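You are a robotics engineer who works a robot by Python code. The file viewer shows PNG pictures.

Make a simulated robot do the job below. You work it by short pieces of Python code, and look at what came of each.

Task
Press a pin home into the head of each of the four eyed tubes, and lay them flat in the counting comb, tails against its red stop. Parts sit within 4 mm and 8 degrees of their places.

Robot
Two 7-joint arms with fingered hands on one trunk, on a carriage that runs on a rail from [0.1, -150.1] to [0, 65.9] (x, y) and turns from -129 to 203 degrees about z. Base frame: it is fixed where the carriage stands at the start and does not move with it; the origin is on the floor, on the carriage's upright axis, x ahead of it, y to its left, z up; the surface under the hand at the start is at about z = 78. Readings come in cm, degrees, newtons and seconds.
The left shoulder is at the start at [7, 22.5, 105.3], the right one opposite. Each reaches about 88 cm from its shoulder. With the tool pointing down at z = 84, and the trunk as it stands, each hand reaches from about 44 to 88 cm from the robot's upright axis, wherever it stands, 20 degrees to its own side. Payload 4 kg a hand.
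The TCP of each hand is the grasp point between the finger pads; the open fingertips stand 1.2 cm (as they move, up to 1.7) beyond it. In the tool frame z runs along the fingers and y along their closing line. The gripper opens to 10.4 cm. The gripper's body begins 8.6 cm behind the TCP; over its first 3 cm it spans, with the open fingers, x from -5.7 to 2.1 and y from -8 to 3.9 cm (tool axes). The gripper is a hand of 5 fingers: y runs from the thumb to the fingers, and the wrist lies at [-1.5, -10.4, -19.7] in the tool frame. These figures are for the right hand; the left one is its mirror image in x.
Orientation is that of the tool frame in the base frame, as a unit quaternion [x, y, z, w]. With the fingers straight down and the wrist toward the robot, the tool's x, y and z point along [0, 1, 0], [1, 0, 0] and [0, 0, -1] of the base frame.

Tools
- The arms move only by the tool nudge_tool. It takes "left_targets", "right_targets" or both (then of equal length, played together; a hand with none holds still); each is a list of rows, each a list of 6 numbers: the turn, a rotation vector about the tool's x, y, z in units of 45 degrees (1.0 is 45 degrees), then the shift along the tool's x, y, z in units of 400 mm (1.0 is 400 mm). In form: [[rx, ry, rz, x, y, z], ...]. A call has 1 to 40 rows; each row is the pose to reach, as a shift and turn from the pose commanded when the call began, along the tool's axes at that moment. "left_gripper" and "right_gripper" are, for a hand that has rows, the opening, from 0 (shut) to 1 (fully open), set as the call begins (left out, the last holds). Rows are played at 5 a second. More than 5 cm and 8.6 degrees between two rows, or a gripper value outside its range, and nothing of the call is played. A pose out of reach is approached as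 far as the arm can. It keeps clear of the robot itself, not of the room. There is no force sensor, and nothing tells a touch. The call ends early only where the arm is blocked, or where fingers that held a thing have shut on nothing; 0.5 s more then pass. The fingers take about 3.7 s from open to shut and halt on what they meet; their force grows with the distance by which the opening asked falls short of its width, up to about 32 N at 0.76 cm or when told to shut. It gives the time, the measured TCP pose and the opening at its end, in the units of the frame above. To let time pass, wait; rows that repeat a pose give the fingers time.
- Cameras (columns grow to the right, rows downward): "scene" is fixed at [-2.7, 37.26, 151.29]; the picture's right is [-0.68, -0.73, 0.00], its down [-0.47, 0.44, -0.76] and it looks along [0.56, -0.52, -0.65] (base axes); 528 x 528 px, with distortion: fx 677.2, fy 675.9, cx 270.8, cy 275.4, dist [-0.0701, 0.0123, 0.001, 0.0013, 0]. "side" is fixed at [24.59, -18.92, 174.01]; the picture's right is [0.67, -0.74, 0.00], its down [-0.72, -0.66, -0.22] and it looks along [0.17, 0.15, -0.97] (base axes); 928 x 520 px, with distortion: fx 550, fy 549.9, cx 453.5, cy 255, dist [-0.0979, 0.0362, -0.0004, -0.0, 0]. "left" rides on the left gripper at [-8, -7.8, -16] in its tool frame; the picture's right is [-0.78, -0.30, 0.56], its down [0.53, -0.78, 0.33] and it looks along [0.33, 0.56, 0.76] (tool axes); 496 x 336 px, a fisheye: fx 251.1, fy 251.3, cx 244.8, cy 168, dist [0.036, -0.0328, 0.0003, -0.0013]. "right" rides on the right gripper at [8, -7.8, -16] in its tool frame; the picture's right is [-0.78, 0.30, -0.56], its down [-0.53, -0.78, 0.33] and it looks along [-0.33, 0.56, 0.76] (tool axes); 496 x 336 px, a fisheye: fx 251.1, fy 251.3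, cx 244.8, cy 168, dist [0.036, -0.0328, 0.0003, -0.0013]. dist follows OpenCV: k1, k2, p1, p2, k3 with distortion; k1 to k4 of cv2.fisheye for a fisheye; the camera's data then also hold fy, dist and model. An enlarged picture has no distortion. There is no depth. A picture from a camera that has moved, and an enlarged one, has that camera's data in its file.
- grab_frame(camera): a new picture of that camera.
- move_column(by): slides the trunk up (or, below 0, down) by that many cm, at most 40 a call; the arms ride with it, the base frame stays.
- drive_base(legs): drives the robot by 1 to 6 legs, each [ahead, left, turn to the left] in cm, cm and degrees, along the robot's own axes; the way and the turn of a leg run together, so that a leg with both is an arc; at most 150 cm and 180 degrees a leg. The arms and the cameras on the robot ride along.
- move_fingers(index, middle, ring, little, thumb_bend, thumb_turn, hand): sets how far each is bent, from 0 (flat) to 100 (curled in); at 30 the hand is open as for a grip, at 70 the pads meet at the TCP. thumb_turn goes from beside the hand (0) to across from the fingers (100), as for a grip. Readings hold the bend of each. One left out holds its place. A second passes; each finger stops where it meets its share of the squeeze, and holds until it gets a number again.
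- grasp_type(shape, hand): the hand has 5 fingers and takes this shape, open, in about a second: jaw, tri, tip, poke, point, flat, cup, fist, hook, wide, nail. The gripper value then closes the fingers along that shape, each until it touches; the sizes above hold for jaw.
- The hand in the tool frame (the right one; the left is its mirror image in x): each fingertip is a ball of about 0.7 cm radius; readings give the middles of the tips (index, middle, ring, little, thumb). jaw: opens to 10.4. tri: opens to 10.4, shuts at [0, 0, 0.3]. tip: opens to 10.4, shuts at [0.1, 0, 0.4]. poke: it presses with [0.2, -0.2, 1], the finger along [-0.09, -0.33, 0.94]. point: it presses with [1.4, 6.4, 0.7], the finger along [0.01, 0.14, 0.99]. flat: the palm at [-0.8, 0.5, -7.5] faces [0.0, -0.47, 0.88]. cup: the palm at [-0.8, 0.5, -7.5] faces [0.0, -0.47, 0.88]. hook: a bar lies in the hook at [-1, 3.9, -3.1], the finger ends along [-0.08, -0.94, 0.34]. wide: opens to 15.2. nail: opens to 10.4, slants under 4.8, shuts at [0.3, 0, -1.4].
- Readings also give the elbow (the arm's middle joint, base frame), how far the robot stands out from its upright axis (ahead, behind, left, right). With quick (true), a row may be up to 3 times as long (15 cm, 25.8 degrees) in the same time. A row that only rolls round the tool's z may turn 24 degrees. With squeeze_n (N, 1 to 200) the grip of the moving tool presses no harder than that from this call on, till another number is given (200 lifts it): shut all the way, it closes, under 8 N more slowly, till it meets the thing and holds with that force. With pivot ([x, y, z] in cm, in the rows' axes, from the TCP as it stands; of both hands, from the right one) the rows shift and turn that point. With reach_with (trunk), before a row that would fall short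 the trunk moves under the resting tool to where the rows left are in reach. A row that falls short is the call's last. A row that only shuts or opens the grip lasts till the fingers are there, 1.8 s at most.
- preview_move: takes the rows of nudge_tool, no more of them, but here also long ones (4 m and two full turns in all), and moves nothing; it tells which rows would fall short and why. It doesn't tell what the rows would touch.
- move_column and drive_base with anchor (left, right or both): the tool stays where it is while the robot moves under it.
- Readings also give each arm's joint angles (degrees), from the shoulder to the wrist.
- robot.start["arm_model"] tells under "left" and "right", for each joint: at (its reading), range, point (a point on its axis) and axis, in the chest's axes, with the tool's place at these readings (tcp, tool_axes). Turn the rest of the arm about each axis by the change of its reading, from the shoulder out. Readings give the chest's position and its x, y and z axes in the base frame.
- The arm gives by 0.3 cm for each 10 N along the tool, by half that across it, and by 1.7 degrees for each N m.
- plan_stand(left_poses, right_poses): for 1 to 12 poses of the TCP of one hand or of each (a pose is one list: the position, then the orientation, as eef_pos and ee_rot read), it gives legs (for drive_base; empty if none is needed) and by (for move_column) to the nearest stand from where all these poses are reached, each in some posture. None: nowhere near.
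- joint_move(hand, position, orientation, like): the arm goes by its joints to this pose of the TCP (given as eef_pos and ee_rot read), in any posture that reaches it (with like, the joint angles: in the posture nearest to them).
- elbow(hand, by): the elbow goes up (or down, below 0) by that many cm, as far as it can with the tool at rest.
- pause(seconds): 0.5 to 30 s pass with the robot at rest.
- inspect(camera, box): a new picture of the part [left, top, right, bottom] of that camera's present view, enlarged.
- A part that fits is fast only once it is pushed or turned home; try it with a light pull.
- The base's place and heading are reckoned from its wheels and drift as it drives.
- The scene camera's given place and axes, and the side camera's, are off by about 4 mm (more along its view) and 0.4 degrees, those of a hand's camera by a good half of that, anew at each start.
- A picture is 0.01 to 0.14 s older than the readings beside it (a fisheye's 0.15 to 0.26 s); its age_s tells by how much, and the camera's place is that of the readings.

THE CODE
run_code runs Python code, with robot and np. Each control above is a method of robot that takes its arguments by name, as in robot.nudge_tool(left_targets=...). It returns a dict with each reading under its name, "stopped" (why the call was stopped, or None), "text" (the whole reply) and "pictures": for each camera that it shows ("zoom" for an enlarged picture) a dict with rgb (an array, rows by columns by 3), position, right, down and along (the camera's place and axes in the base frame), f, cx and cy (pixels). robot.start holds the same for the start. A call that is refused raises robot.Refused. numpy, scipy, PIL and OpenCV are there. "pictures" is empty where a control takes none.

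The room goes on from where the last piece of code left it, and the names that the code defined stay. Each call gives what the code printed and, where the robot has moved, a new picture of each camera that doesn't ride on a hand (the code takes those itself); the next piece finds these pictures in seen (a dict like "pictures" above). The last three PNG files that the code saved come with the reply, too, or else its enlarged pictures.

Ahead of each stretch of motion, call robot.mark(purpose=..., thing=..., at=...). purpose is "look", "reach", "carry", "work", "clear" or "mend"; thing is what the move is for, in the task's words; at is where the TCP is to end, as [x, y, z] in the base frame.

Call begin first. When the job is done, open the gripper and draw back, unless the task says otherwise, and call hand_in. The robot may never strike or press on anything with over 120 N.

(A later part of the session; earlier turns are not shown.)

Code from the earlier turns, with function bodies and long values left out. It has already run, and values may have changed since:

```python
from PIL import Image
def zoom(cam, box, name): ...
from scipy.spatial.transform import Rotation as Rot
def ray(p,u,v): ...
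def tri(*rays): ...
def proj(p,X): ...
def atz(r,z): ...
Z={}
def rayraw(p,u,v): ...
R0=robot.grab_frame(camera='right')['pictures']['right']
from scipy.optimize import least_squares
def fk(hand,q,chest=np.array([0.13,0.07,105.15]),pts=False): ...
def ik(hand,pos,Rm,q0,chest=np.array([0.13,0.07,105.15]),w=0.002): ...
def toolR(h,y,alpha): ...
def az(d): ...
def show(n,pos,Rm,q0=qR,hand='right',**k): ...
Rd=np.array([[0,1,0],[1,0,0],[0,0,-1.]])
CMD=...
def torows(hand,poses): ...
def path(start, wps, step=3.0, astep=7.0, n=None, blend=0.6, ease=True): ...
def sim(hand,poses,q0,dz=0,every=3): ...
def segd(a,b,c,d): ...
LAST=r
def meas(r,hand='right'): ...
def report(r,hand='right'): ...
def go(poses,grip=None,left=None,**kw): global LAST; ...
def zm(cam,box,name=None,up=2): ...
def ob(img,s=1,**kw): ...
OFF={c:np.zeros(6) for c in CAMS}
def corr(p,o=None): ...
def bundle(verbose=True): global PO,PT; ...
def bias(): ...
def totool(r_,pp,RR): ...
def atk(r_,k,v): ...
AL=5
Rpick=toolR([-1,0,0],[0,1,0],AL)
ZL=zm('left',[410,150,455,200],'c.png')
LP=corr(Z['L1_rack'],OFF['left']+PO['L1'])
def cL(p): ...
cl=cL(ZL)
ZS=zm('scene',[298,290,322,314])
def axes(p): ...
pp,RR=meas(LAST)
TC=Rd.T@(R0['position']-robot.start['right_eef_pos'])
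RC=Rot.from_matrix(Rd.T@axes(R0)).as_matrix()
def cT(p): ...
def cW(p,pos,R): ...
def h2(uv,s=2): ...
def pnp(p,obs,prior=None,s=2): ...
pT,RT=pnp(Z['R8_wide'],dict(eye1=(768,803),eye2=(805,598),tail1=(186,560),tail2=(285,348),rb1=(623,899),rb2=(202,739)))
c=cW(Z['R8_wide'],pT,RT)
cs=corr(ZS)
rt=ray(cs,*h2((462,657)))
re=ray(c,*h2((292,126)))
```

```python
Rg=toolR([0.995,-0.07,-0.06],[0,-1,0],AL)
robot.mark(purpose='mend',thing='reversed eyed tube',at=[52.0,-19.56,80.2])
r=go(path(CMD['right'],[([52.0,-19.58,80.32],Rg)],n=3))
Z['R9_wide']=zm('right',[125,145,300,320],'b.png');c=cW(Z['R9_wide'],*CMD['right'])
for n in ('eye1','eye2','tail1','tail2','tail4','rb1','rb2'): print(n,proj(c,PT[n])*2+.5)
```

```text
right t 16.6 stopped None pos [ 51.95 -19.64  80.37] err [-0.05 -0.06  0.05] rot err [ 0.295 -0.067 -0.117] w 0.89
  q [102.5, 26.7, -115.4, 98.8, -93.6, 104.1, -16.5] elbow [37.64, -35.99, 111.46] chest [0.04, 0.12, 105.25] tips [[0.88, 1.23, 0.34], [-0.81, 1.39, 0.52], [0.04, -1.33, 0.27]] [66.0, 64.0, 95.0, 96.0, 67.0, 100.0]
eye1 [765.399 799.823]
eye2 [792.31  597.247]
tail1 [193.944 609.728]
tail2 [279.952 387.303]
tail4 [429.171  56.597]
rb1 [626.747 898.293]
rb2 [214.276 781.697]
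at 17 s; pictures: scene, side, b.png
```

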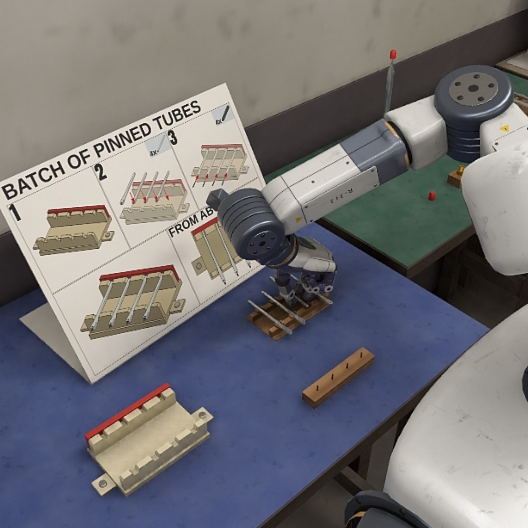

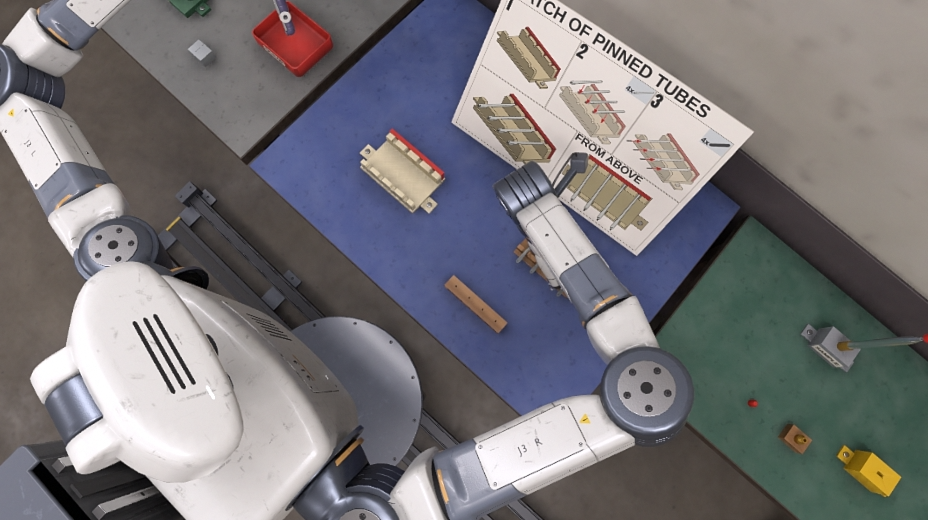

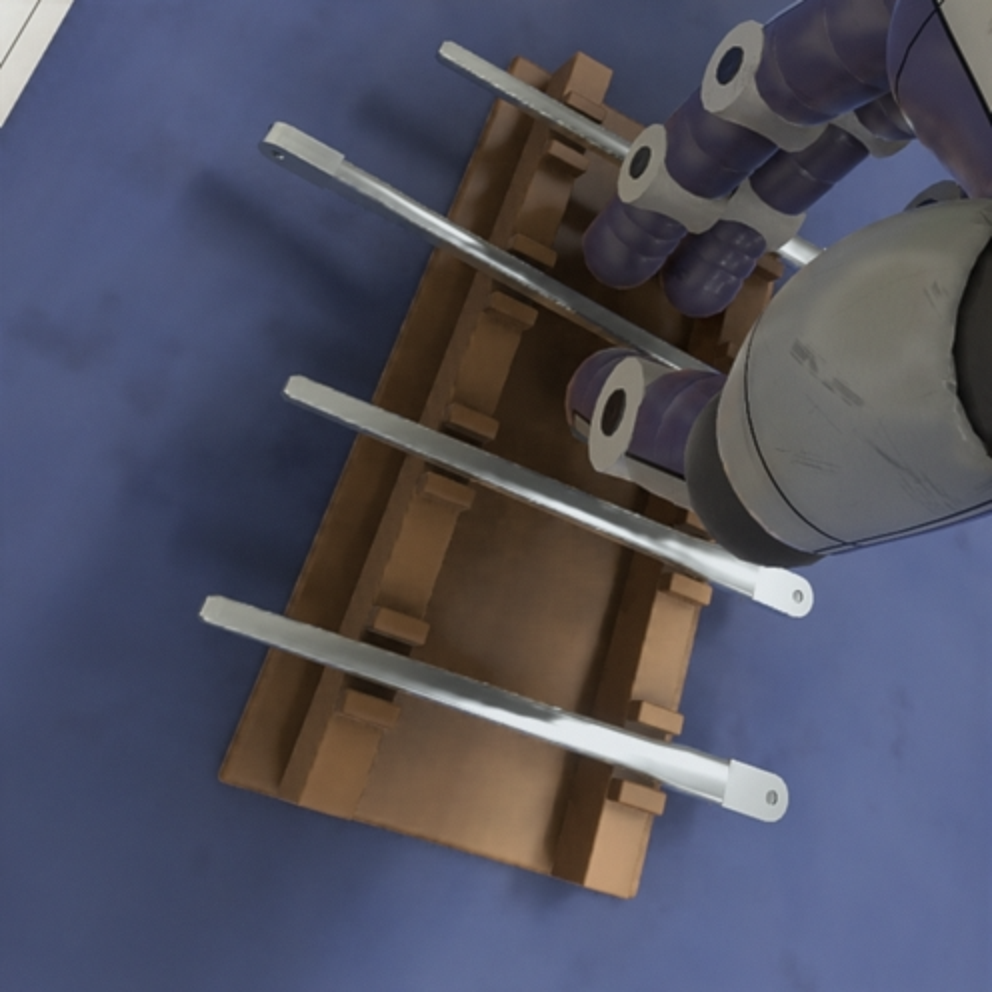

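```python
pT,RT=pnp(Z['R9_wide'],dict(eye1=(771,797),eye2=(798,596),tail1=(200,608),tail2=(285,385),rb1=(633,897),rb2=(219,779)));print(pT)
dz=np.clip(80.18-pT[2],-0.2,0.2)
r=go([(CMD['right'][0]+[0,0,dz],Rg)]*4,grip=0,squeeze_n=7)
Z['R10']=zm('right',[140,135,290,285],'a.png')
ZS=zm('scene',[280,278,328,326],'b.png')
ZL=zm('left',[410,150,455,200],'c.png')
```

```text
pnp [ 0.038  0.04  -0.081  0.006 -0.051 -0.021] res 0.49533427408806574
[ 52.038 -19.54   80.239]
right t 18.2 stopped None pos [ 52.01 -19.6   80.23] err [ 0.01  -0.02  -0.031] rot err [ 0.295 -0.067 -0.117] w 0.01
  q [102.4, 26.6, -115.5, 98.8, -93.7, 104.0, -16.5] elbow [37.61, -36.4, 111.0] chest [0.04, 0.12, 105.25] tips [[0.88, 0.65, 0.4], [-0.77, 0.75, 0.4], [0.0, -0.77, 0.29]] [70.0, 70.0, 100.0, 100.0, 70.0, 100.0]
at 18 s; pictures: scene, side, a.png, b.png, c.png
```

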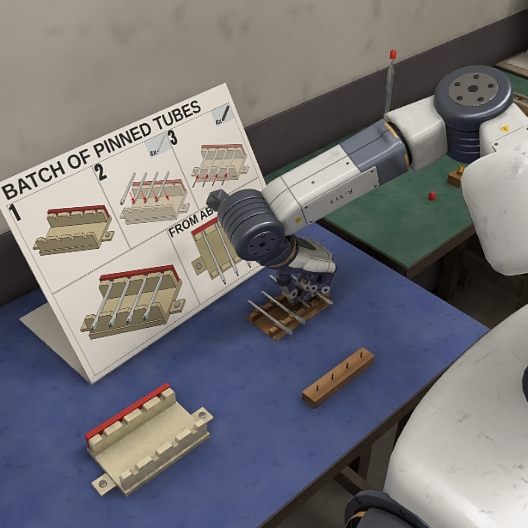

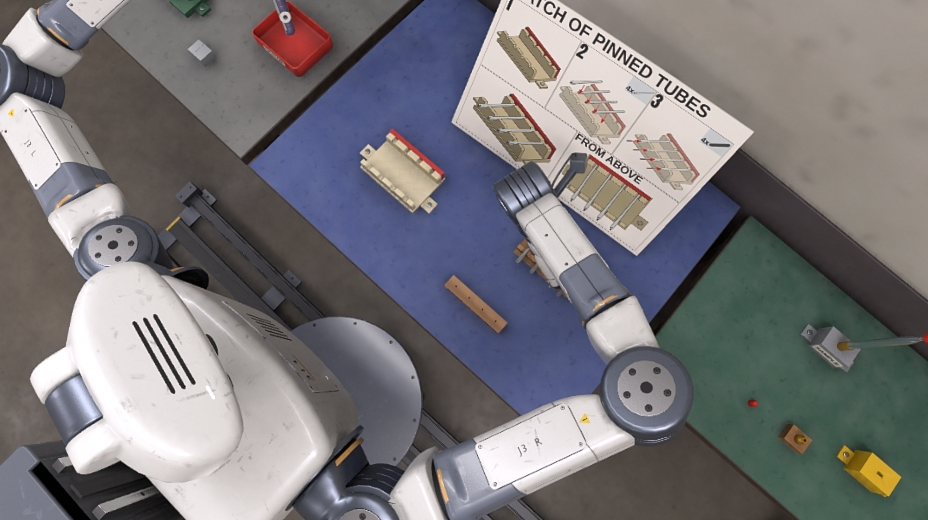

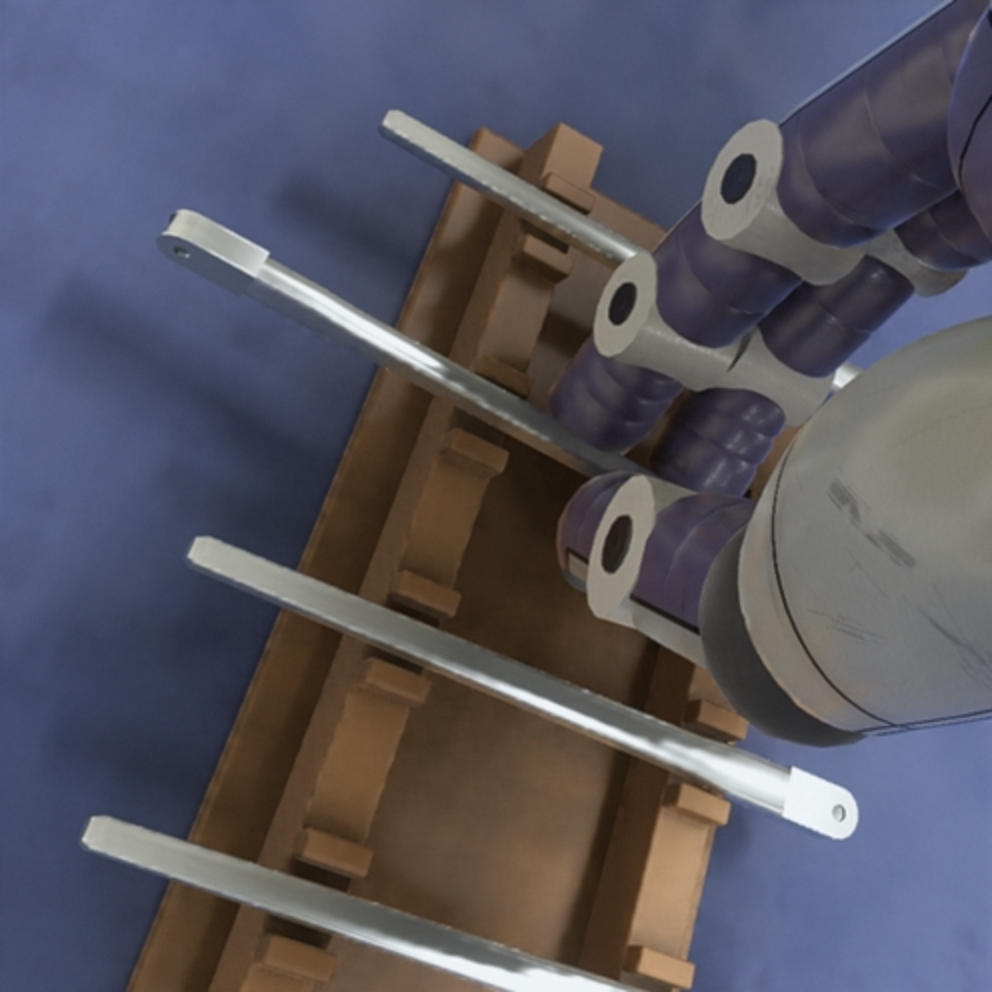

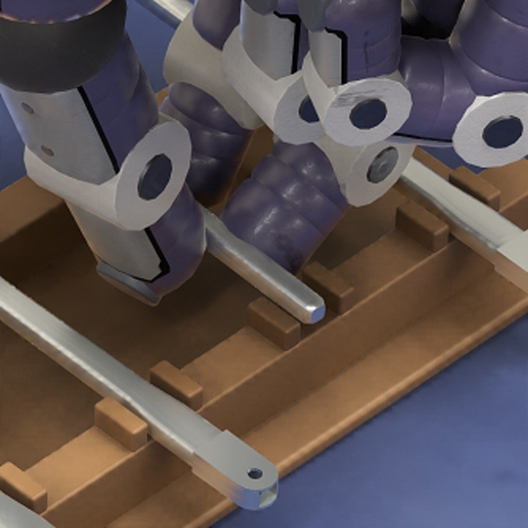

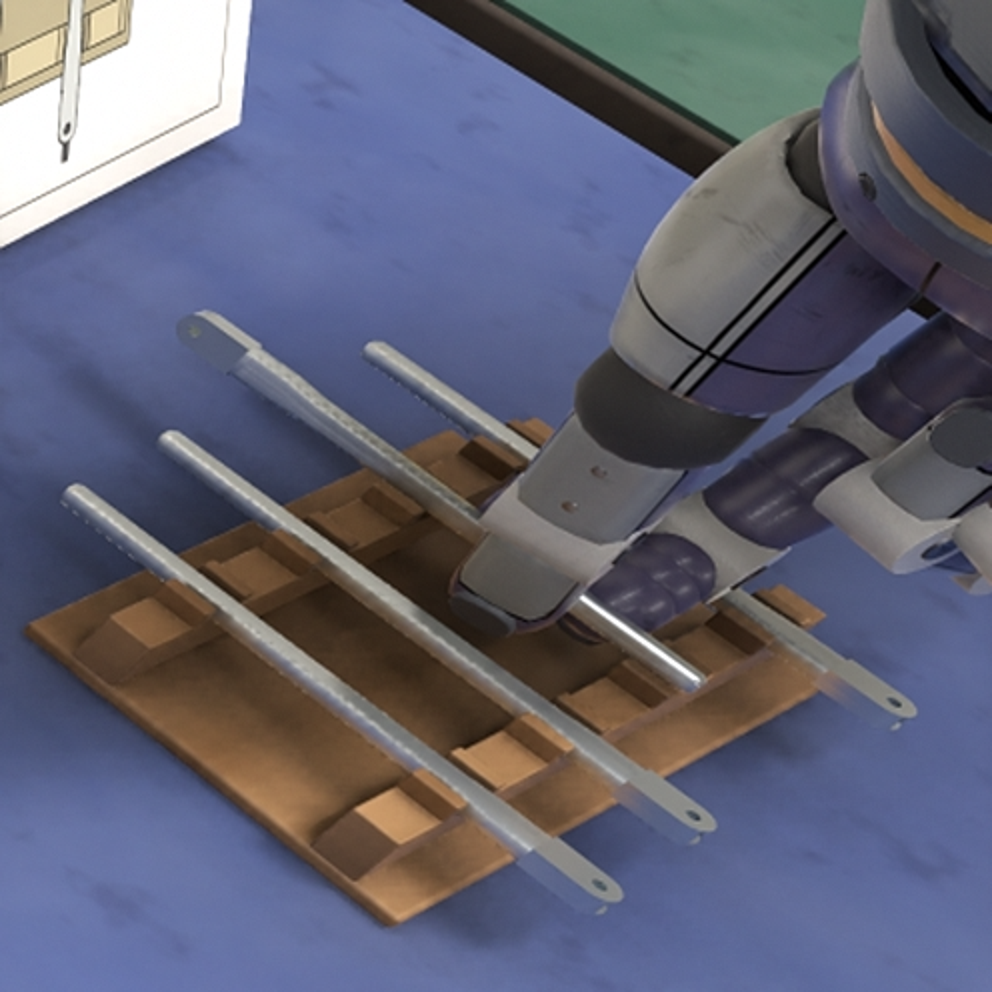

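```python
robot.mark(purpose='carry',thing='eyed tube',at=[37.0,-17.6,89.0])
p0=CMD['right'][0].copy()
r=go([(p0+[0,0,d],Rg) for d in (0.4,1.0,1.8,2.5)])
Z['R11']=zm('right',[140,135,290,285],'a.png')
ZL=zm('left',[410,145,460,200],'c.png')
for dz in (8,12):
    ch=np.array([0,0,105.3+dz])
    for a,al,z,y in ((108,3,88.5,-17.6),(108,3,86.3,-17.6),(112,5,86,-8.7),(112,5,84.3,-8.7),(150,12,85.5,-17.6),(190,12,85.4,-17.6)):
        q=show('press %d %d'%(a,dz),[37,y,z],toolR([0,0,-1],az(a),al),np.array([20,55,-30,125,-80,50,40.]),chest=ch)
```

```text
right t 19.5 stopped None pos [ 52.05 -19.71  82.73] err [ 0.05  -0.13  -0.031] rot err [ 0.295 -0.067 -0.117] w 0.01
  q [108.1, 25.6, -118.8, 99.2, -89.0, 102.4, -17.4] elbow [37.52, -35.87, 114.14] chest [0.05, 0.12, 105.25] tips [[0.88, 0.65, 0.4], [-0.83, 0.68, 0.4], [0.0, -0.77, 0.29]] [70.0, 70.0, 100.0, 100.0, 70.0, 100.0]
press 108 8 [-39.  29.  13. 135. -70.  44.  14.] 0.0 elb [-10. -39.  89.] wr [ 22. -34.  91.] cam [ 23.8 -30.1  81.3]
press 108 8 [-39.  28.  11. 132. -68.  45.   9.] 0.0 elb [-10. -39.  89.] wr [ 22. -34.  89.] cam [ 23.8 -30.1  79.1]
press 112 8 [   5.   67.  -58.  135. -111.  -12.   60.] 0.0 elb [  9. -53.  99.] wr [ 23. -26.  89.] cam [ 24.5 -22.2  79.4]
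press 112 8 [   7.   66.  -62.  132. -116.  -15.   64.] 0.0 elb [ 10. -53.  98.] wr [ 23. -26.  88.] cam [ 24.5 -22.2  77.7]
press 150 8 [ -7.  54.  -9. 111. -49.  76.   9.] 0.0 elb [  6. -50.  93.] wr [ 37. -39.  91.] cam [ 35.1 -36.5  81. ]
press 190 8 [ 29.  45. -37.  88. -49. 114.   3.] 0.0 elb [ 21. -46.  92.] wr [ 51. -34.  91.] cam [ 47.7 -33.3  80.9]
press 108 12 [  -0.   80.  -58.  129. -130.  -31.   82.] 0.0 elb [  8. -56. 110.] wr [ 22. -34.  91.] cam [ 23.8 -30.1  81.3]
press 108 12 [   1.   77.  -62.  125. -133.  -32.   83.] 0.0 elb [  8. -55. 108.] wr [ 22. -34.  89.] cam [ 23.8 -30.1  79.1]
press 112 12 [   9.   65.  -67.  128. -120.  -17.   67.] 0.0 elb [ 10. -53. 102.] wr [ 23. -26.  89.] cam [ 24.5 -22.2  79.4]
press 112 12 [  10.   64.  -70.  125. -123.  -20.   69.] 0.0 elb [ 11. -52. 101.] wr [ 23. -26.  88.] cam [ 24.5 -22.2  77.7]
press 150 12 [ -7.  52. -13. 106. -50.  76.   3.] 0.0 elb [  6. -49.  96.] wr [ 37. -39.  91.] cam [ 35.1 -36.5  81. ]
press 190 12 [ 29.  43. -40.  82. -53. 114.  -4.] 0.0 elb [ 21. -45.  96.] wr [ 51. -34.  91.] cam [ 47.7 -33.3  80.9]
at 20 s; pictures: scene, side, a.png, c.png
```

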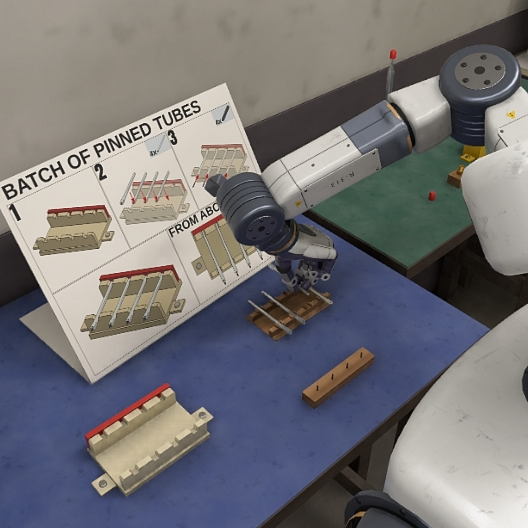

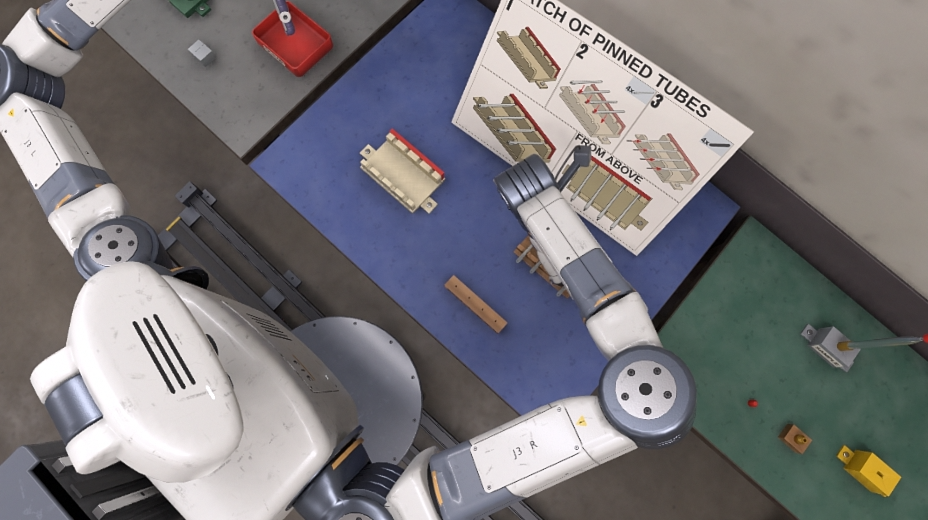

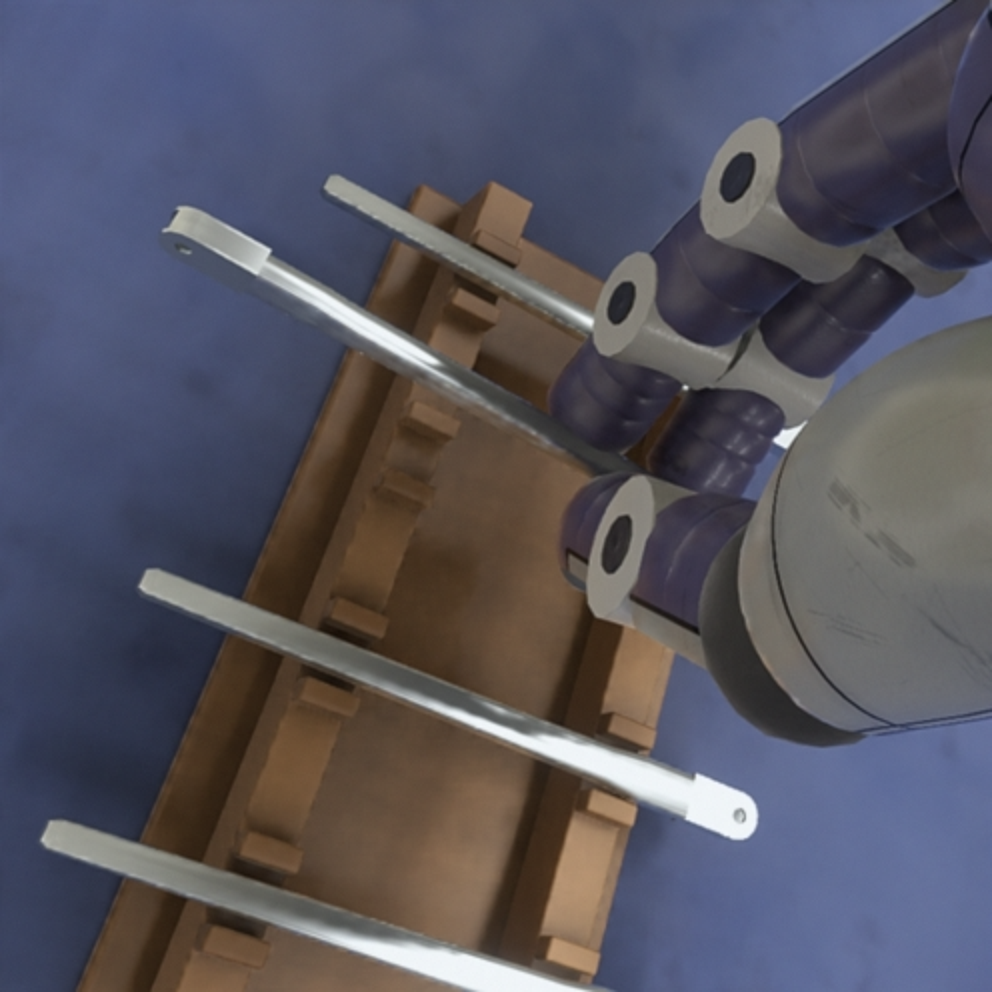

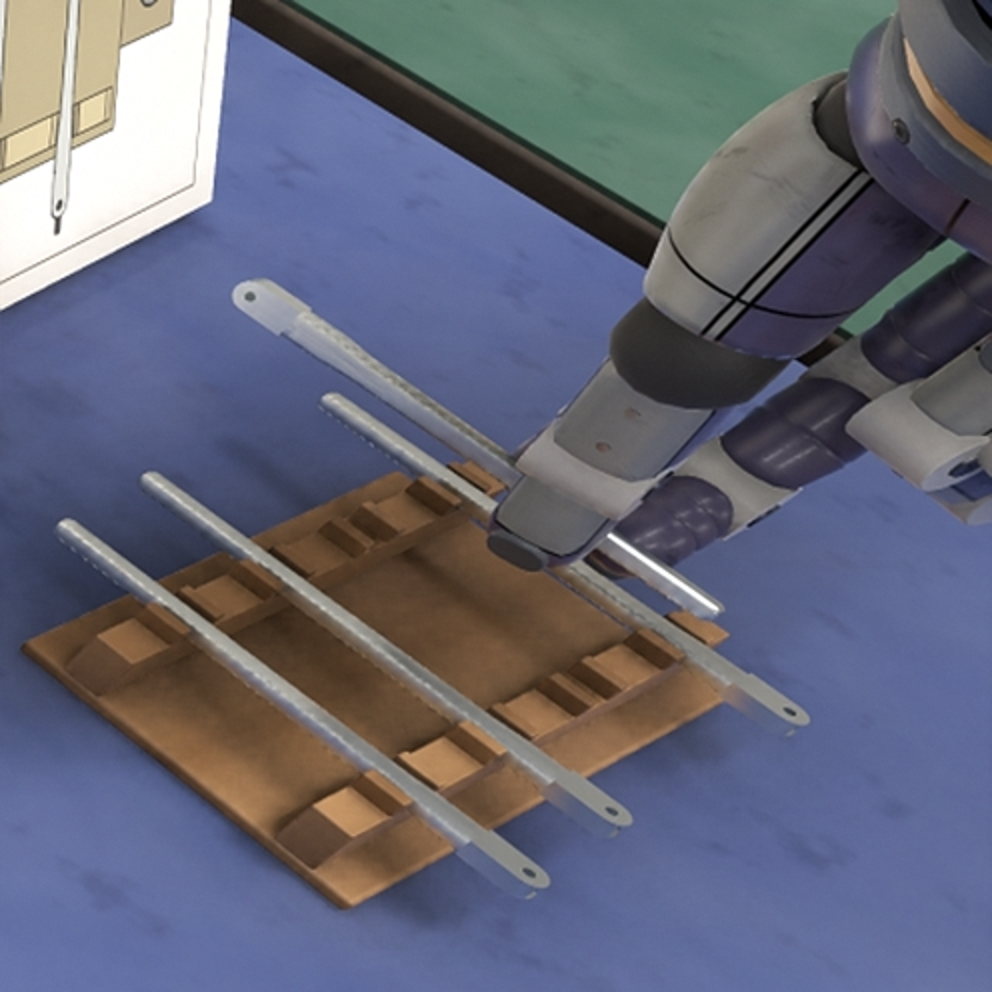

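```python
pT,RT=pnp(Z['R11'],dict(eye2=(739,815),tail1=(42,831),tail2=(140,580)))
c=cW(Z['R11'],pT,RT);cl=cL(ZL)
E,e=tri(ray(c,*h2((182,248))),ray(cl,*h2((249-4,296+3))));Et=RT.T@(E-pT);print(E,e,Et)
print(atk(ray(cT(Z['R11']),*h2((540,426))),1,-0.05))
r=robot.move_column(by=10);LAST=r
for h_ in CMD: CMD[h_][0]=CMD[h_][0]+[0,0,10]
report(r);report(r,'left')
Rpress=toolR([0,0,-1],az(110),3)
pa=path(CMD['right'],[([37.5,-17.8,94],toolR([0,0,-1],az(135),15)),([36.5,-17.8,90],Rpress)],astep=7.5)
q=sim('right',pa,LAST['right_joint angles'],10,2)
print(len(pa),robot.preview_move(right_targets=torows('right',pa))['text'])
```

```text
pnp [ 0.093  0.122 -0.069 -0.009 -0.116 -0.168] res 0.4030107439353401
[ 58.58  -19.719  82.209] [0.004825392861498819, 0.004825392861499905] [ 6.473 -0.215  0.672]
[ 1.589 -0.05   0.18 ]
right t 21.3 stopped None pos [ 52.11 -19.53  92.88] err [0.11  0.05  0.119] rot err [ 0.295 -0.067 -0.117] w 0.01
  q [108.0, 25.5, -118.8, 99.2, -89.1, 102.4, -17.4] elbow [37.21, -35.5, 124.18] chest [-0.05, -0.06, 115.33] tips [[0.91, 0.65, 0.36], [-0.81, 0.67, 0.42], [0.0, -0.77, 0.29]] [70.0, 70.0, 100.0, 100.0, 70.0, 100.0]
left t 21.3 stopped None pos [ 53.02  35.09 109.93] err [ 0.02  0.09 -0.07] rot err [-0.104 -0.129  0.054] w 10.38
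  q [71.0, 84.0, -57.2, 98.5, -56.4, 54.7, -168.3] elbow [12.34, 56.16, 114.55] chest [-0.05, -0.06, 115.33] tips [[-0.61, 5.8, 0.26], [1.11, 5.93, 0.44], [0.0, -5.94, 0.16]] [30.0, 30.0, 30.0, 30.0, 30.0, 97.0]
1 [ 108.   29. -116.   98.  -82.  102.  -14.] 0.0 tcp [ 51. -19.  93.] elb [ 36. -38. 124.] wr [ 52. -11. 114.] cam [ 61. -15. 109.]
3 [ 106.   35. -113.   98.  -74.   99.  -10.] 0.0 tcp [ 49. -19.  93.] elb [ 35. -40. 123.] wr [ 53. -15. 115.] cam [ 60. -20. 109.]
5 [ 105.   41. -111.   99.  -67.   95.   -6.] 0.0 tcp [ 48. -19.  93.] elb [ 33. -43. 121.] wr [ 53. -19. 115.] cam [ 59. -24. 108.]
7 [ 103.   48. -109.  101.  -60.   90.   -2.] 0.0 tcp [ 46. -19.  93.] elb [ 31. -46. 120.] wr [ 52. -23. 114.] cam [ 57. -28. 106.]
9 [ 101.   55. -108.  103.  -53.   84.    2.] 0.0 tcp [ 45. -19.  93.] elb [ 28. -49. 118.] wr [ 51. -27. 113.] cam [ 54. -32. 104.]
11 [  98.   63. -107.  107.  -47.   77.    4.] 0.0 tcp [ 43. -19.  94.] elb [ 24. -52. 117.] wr [ 48. -31. 111.] cam [ 50. -35. 101.]
13 [  94.   71. -107.  112.  -41.   68.    5.] 0.0 tcp [ 42. -18.  94.] elb [ 20. -54. 116.] wr [ 45. -35. 109.] cam [ 46. -37.  98.]
15 [  90.   78. -107.  117.  -33.   58.    3.] 0.0 tcp [ 40. -18.  94.] elb [ 16. -55. 115.] wr [ 41. -37. 106.] cam [ 41. -38.  95.]
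17 [  86.   85. -109.  123.  -23.   48.   -3.] 0.0 tcp [ 39. -18.  94.] elb [ 12. -56. 114.] wr [ 36. -38. 103.] cam [ 35. -37.  93.]
19 [  81.   90. -113.  129.   -8.   38.  -18.] 0.0 tcp [ 38. -18.  93.] elb [  9. -56. 114.] wr [ 31. -38. 100.] cam [ 30. -36.  90.]
21 [  76.   91. -122.  133.   23.   29.  -59.] 0.0 tcp [ 37. -18.  92.] elb [  8. -56. 114.] wr [ 25. -36.  96.] cam [ 26. -33.  86.]
23 [  68.   87. -126.  134.   55.   35.  -99.] 0.0 tcp [ 36. -18.  90.] elb [ 10. -56. 113.] wr [ 22. -34.  93.] cam [ 24. -31.  83.]
24 every row is in reach
right fingertips at the last pose, as now bent (base frame): [[36.6, -17.0, 89.1], [36.7, -17.0, 90.8], [30.7, -20.4, 92.8], [30.3, -20.6, 94.0], [37.1, -18.5, 90.0]]
at 21 s; pictures: scene, side
```

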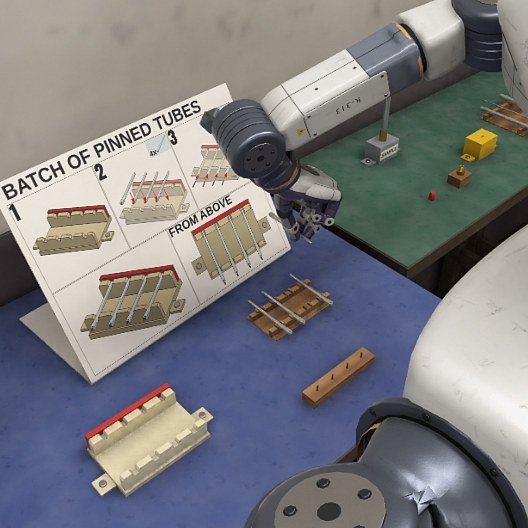

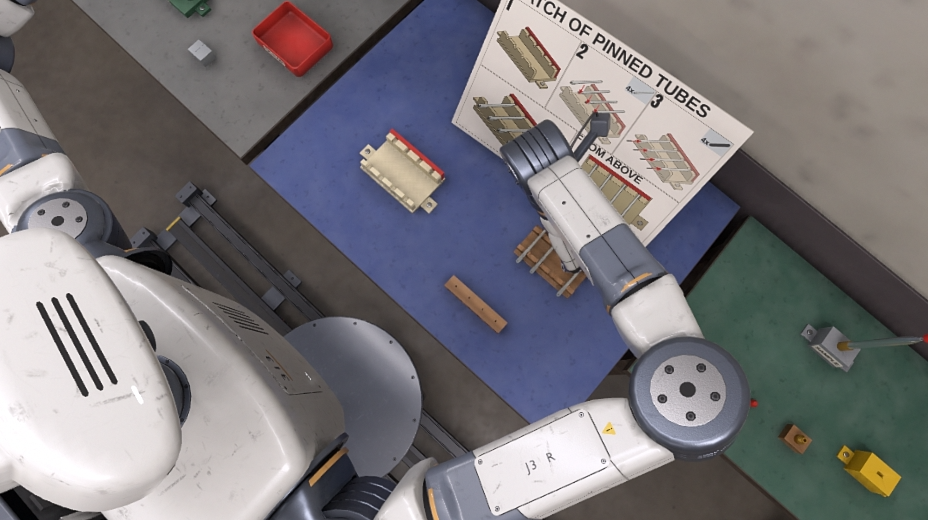

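```python
tip_t=np.array([6.78,0.0,0.70]);Rpress=toolR([0,0,-1],az(110),4.5)
pin=PT['tip4'].copy()
tgt=pin+[0,0,0.6]-Rpress@tip_t
pa=path(CMD['right'],[([37.5,-17.8,93],toolR([0,0,-1],az(135),15)),(tgt+[0,0,1.5],Rpress),(tgt,Rpress)],astep=7.2,step=2)
nxt=path(pa[-1],[(tgt+[0,0,4],Rpress),([44.5,17.6,87],Rpick)],astep=14,step=6)
t=robot.preview_move(right_targets=torows('right',pa[1::2]+nxt))['text'];print(t)
if 'every row is in reach' in t:
    robot.mark(purpose='carry',thing='eyed tube',at=list(map(float,tgt)))
    r=go(pa)
    Image.fromarray(robot.grab_frame(camera='right')['pictures']['right']['rgb']).resize((992,672)).save('a.png')
    Image.fromarray(robot.grab_frame(camera='left')['pictures']['left']['rgb']).resize((992,672)).save('b.png')
```

```text
right hand would fall short: row 16, 17 (row 16: joint 4 at its end (1 is at the shoulder); short by 2.2 cm and 5.0 degrees; another posture of the arm reaches the last pose; with reach_with the robot looks for a place from which the rows are in reach)
right fingertips at the last pose, as now bent (base frame): [[43.6, 18.3, 86.7], [45.3, 18.3, 86.5], [47.6, 17.2, 93.2], [48.8, 17.1, 93.6], [44.5, 16.8, 86.7]]
at 21 s; pictures: scene, side
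```

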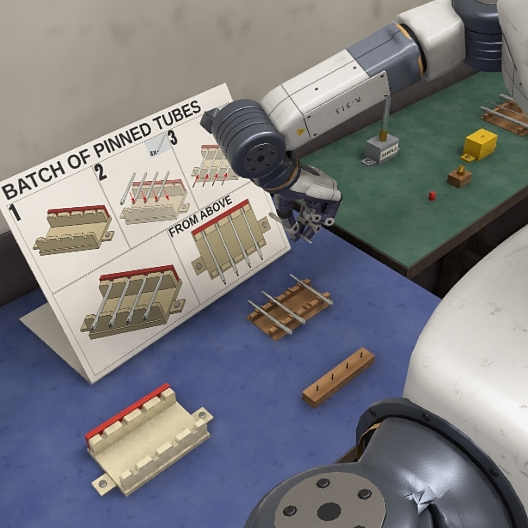

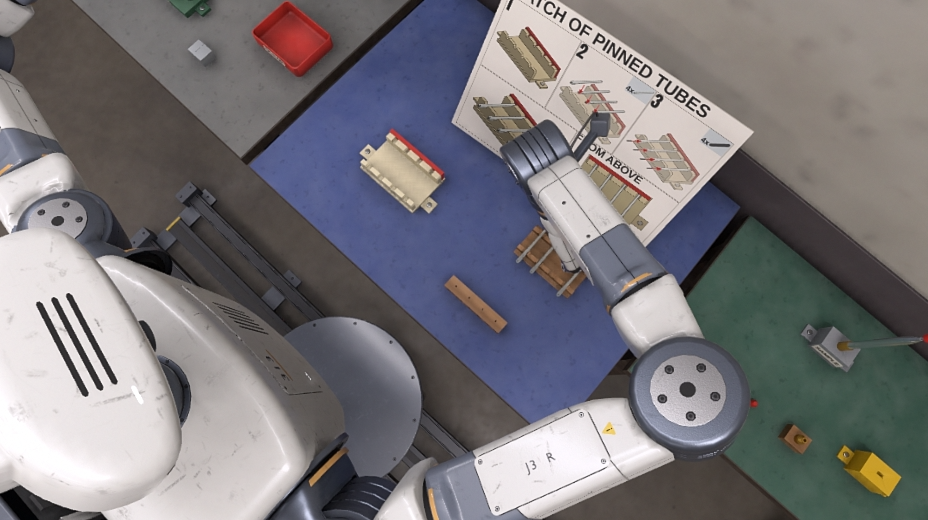

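```python
t=robot.preview_move(right_targets=torows('right',pa))['text'];print(len(pa),t)
if 'every row is in reach' in t:
    robot.mark(purpose='carry',thing='eyed tube',at=list(map(float,tgt)))
    r=go(pa)
    Image.fromarray(robot.grab_frame(camera='right')['pictures']['right']['rgb']).resize((992,672)).save('a.png')
    Image.fromarray(robot.grab_frame(camera='left')['pictures']['left']['rgb']).resize((992,672)).save('b.png')
```

```text
26 every row is in reach
right fingertips at the last pose, as now bent (base frame): [[37.0, -16.9, 87.0], [37.1, -16.9, 88.7], [31.1, -20.2, 91.0], [30.8, -20.5, 92.2], [37.5, -18.4, 87.9]]
right t 26.9 stopped None pos [ 37.04 -17.73  87.93] err [ 0.152 -0.032 -0.042] rot err [-0.136  0.169  0.141] w 0.01
  q [56.6, 84.0, -115.8, 131.3, 55.8, 34.4, -99.8] elbow [11.13, -56.09, 111.37] chest [0.24, -0.04, 115.3] tips [[0.96, 0.65, 0.41], [-0.87, 0.61, 0.46], [0.0, -0.77, 0.29]] [70.0, 70.0, 100.0, 100.0, 70.0, 100.0]
at 27 s; pictures: scene, side, a.png, b.png
```

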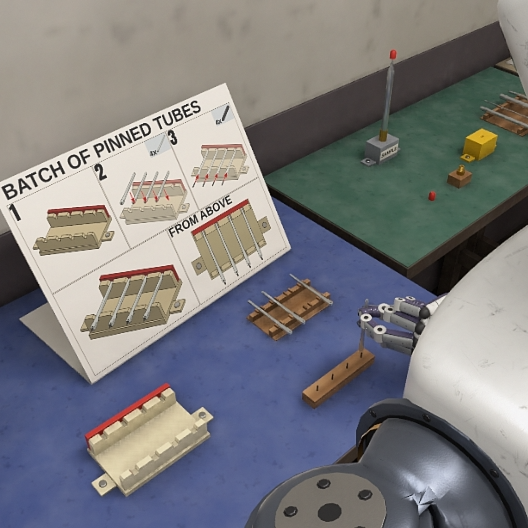

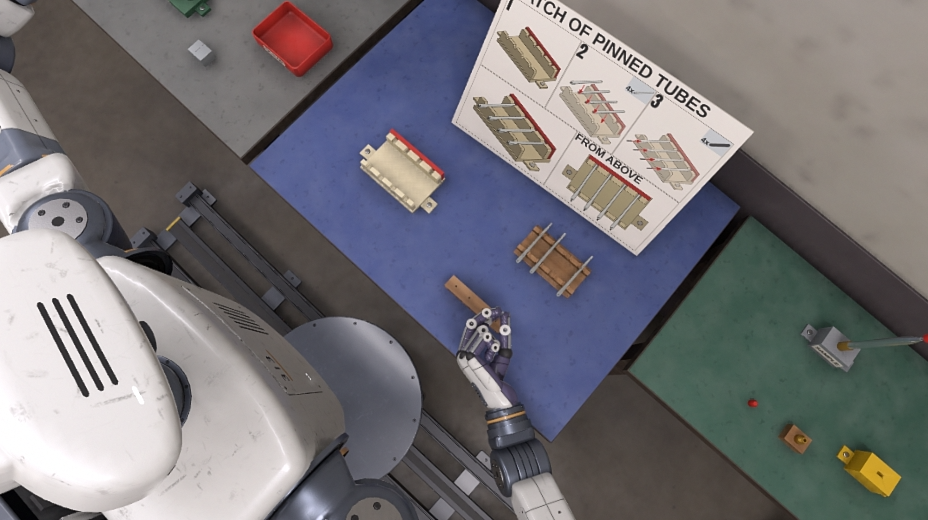

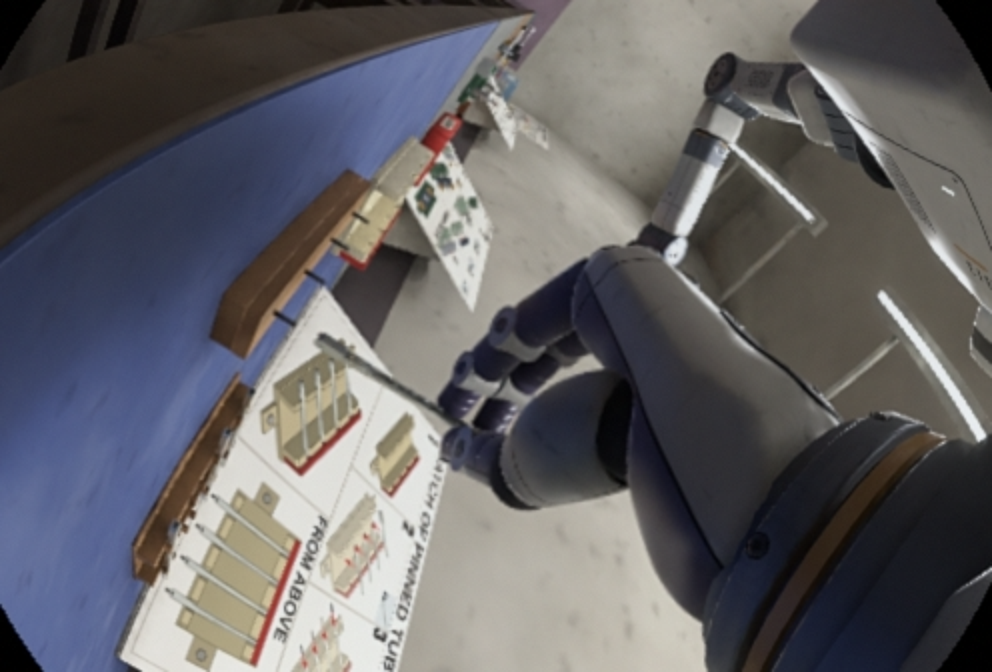

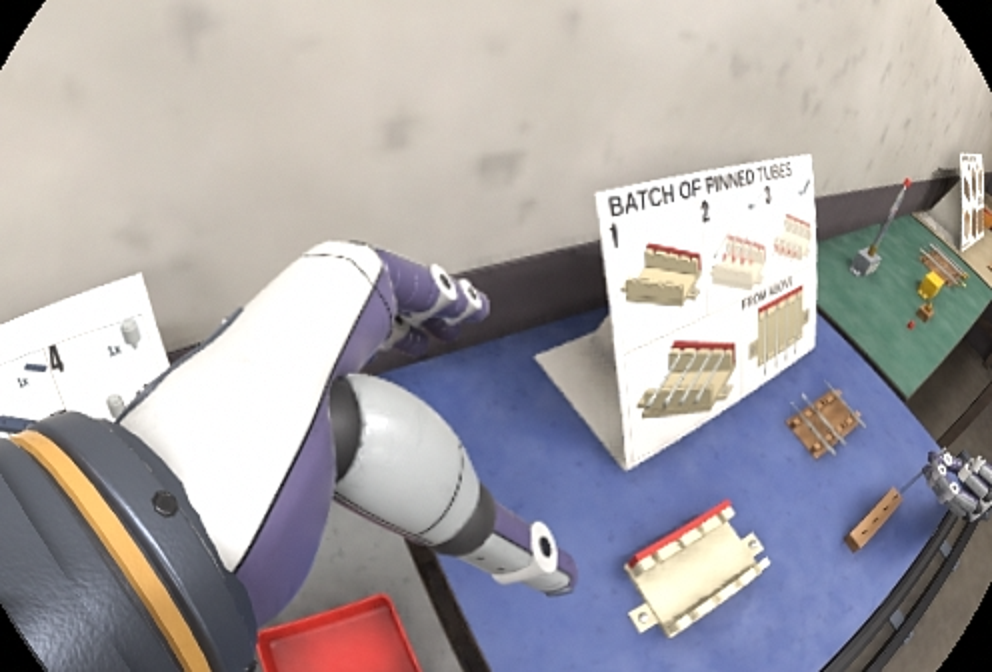

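```python
def zs(cam,box,name):
    p=zm(cam,box);im=Image.fromarray(p['rgb']);im.resize((im.width*2,im.height*2),Image.BICUBIC).save(name);return p
Z['R12_a']=zs('right',[100,80,230,210],'a.png')
Z['scene_12']=zs('scene',[330,292,398,366],'b.png')
Z['L12_a']=zs('left',[390,185,490,280],'c.png')
```

```text
at 27 s; pictures: a.png, b.png, c.png
```

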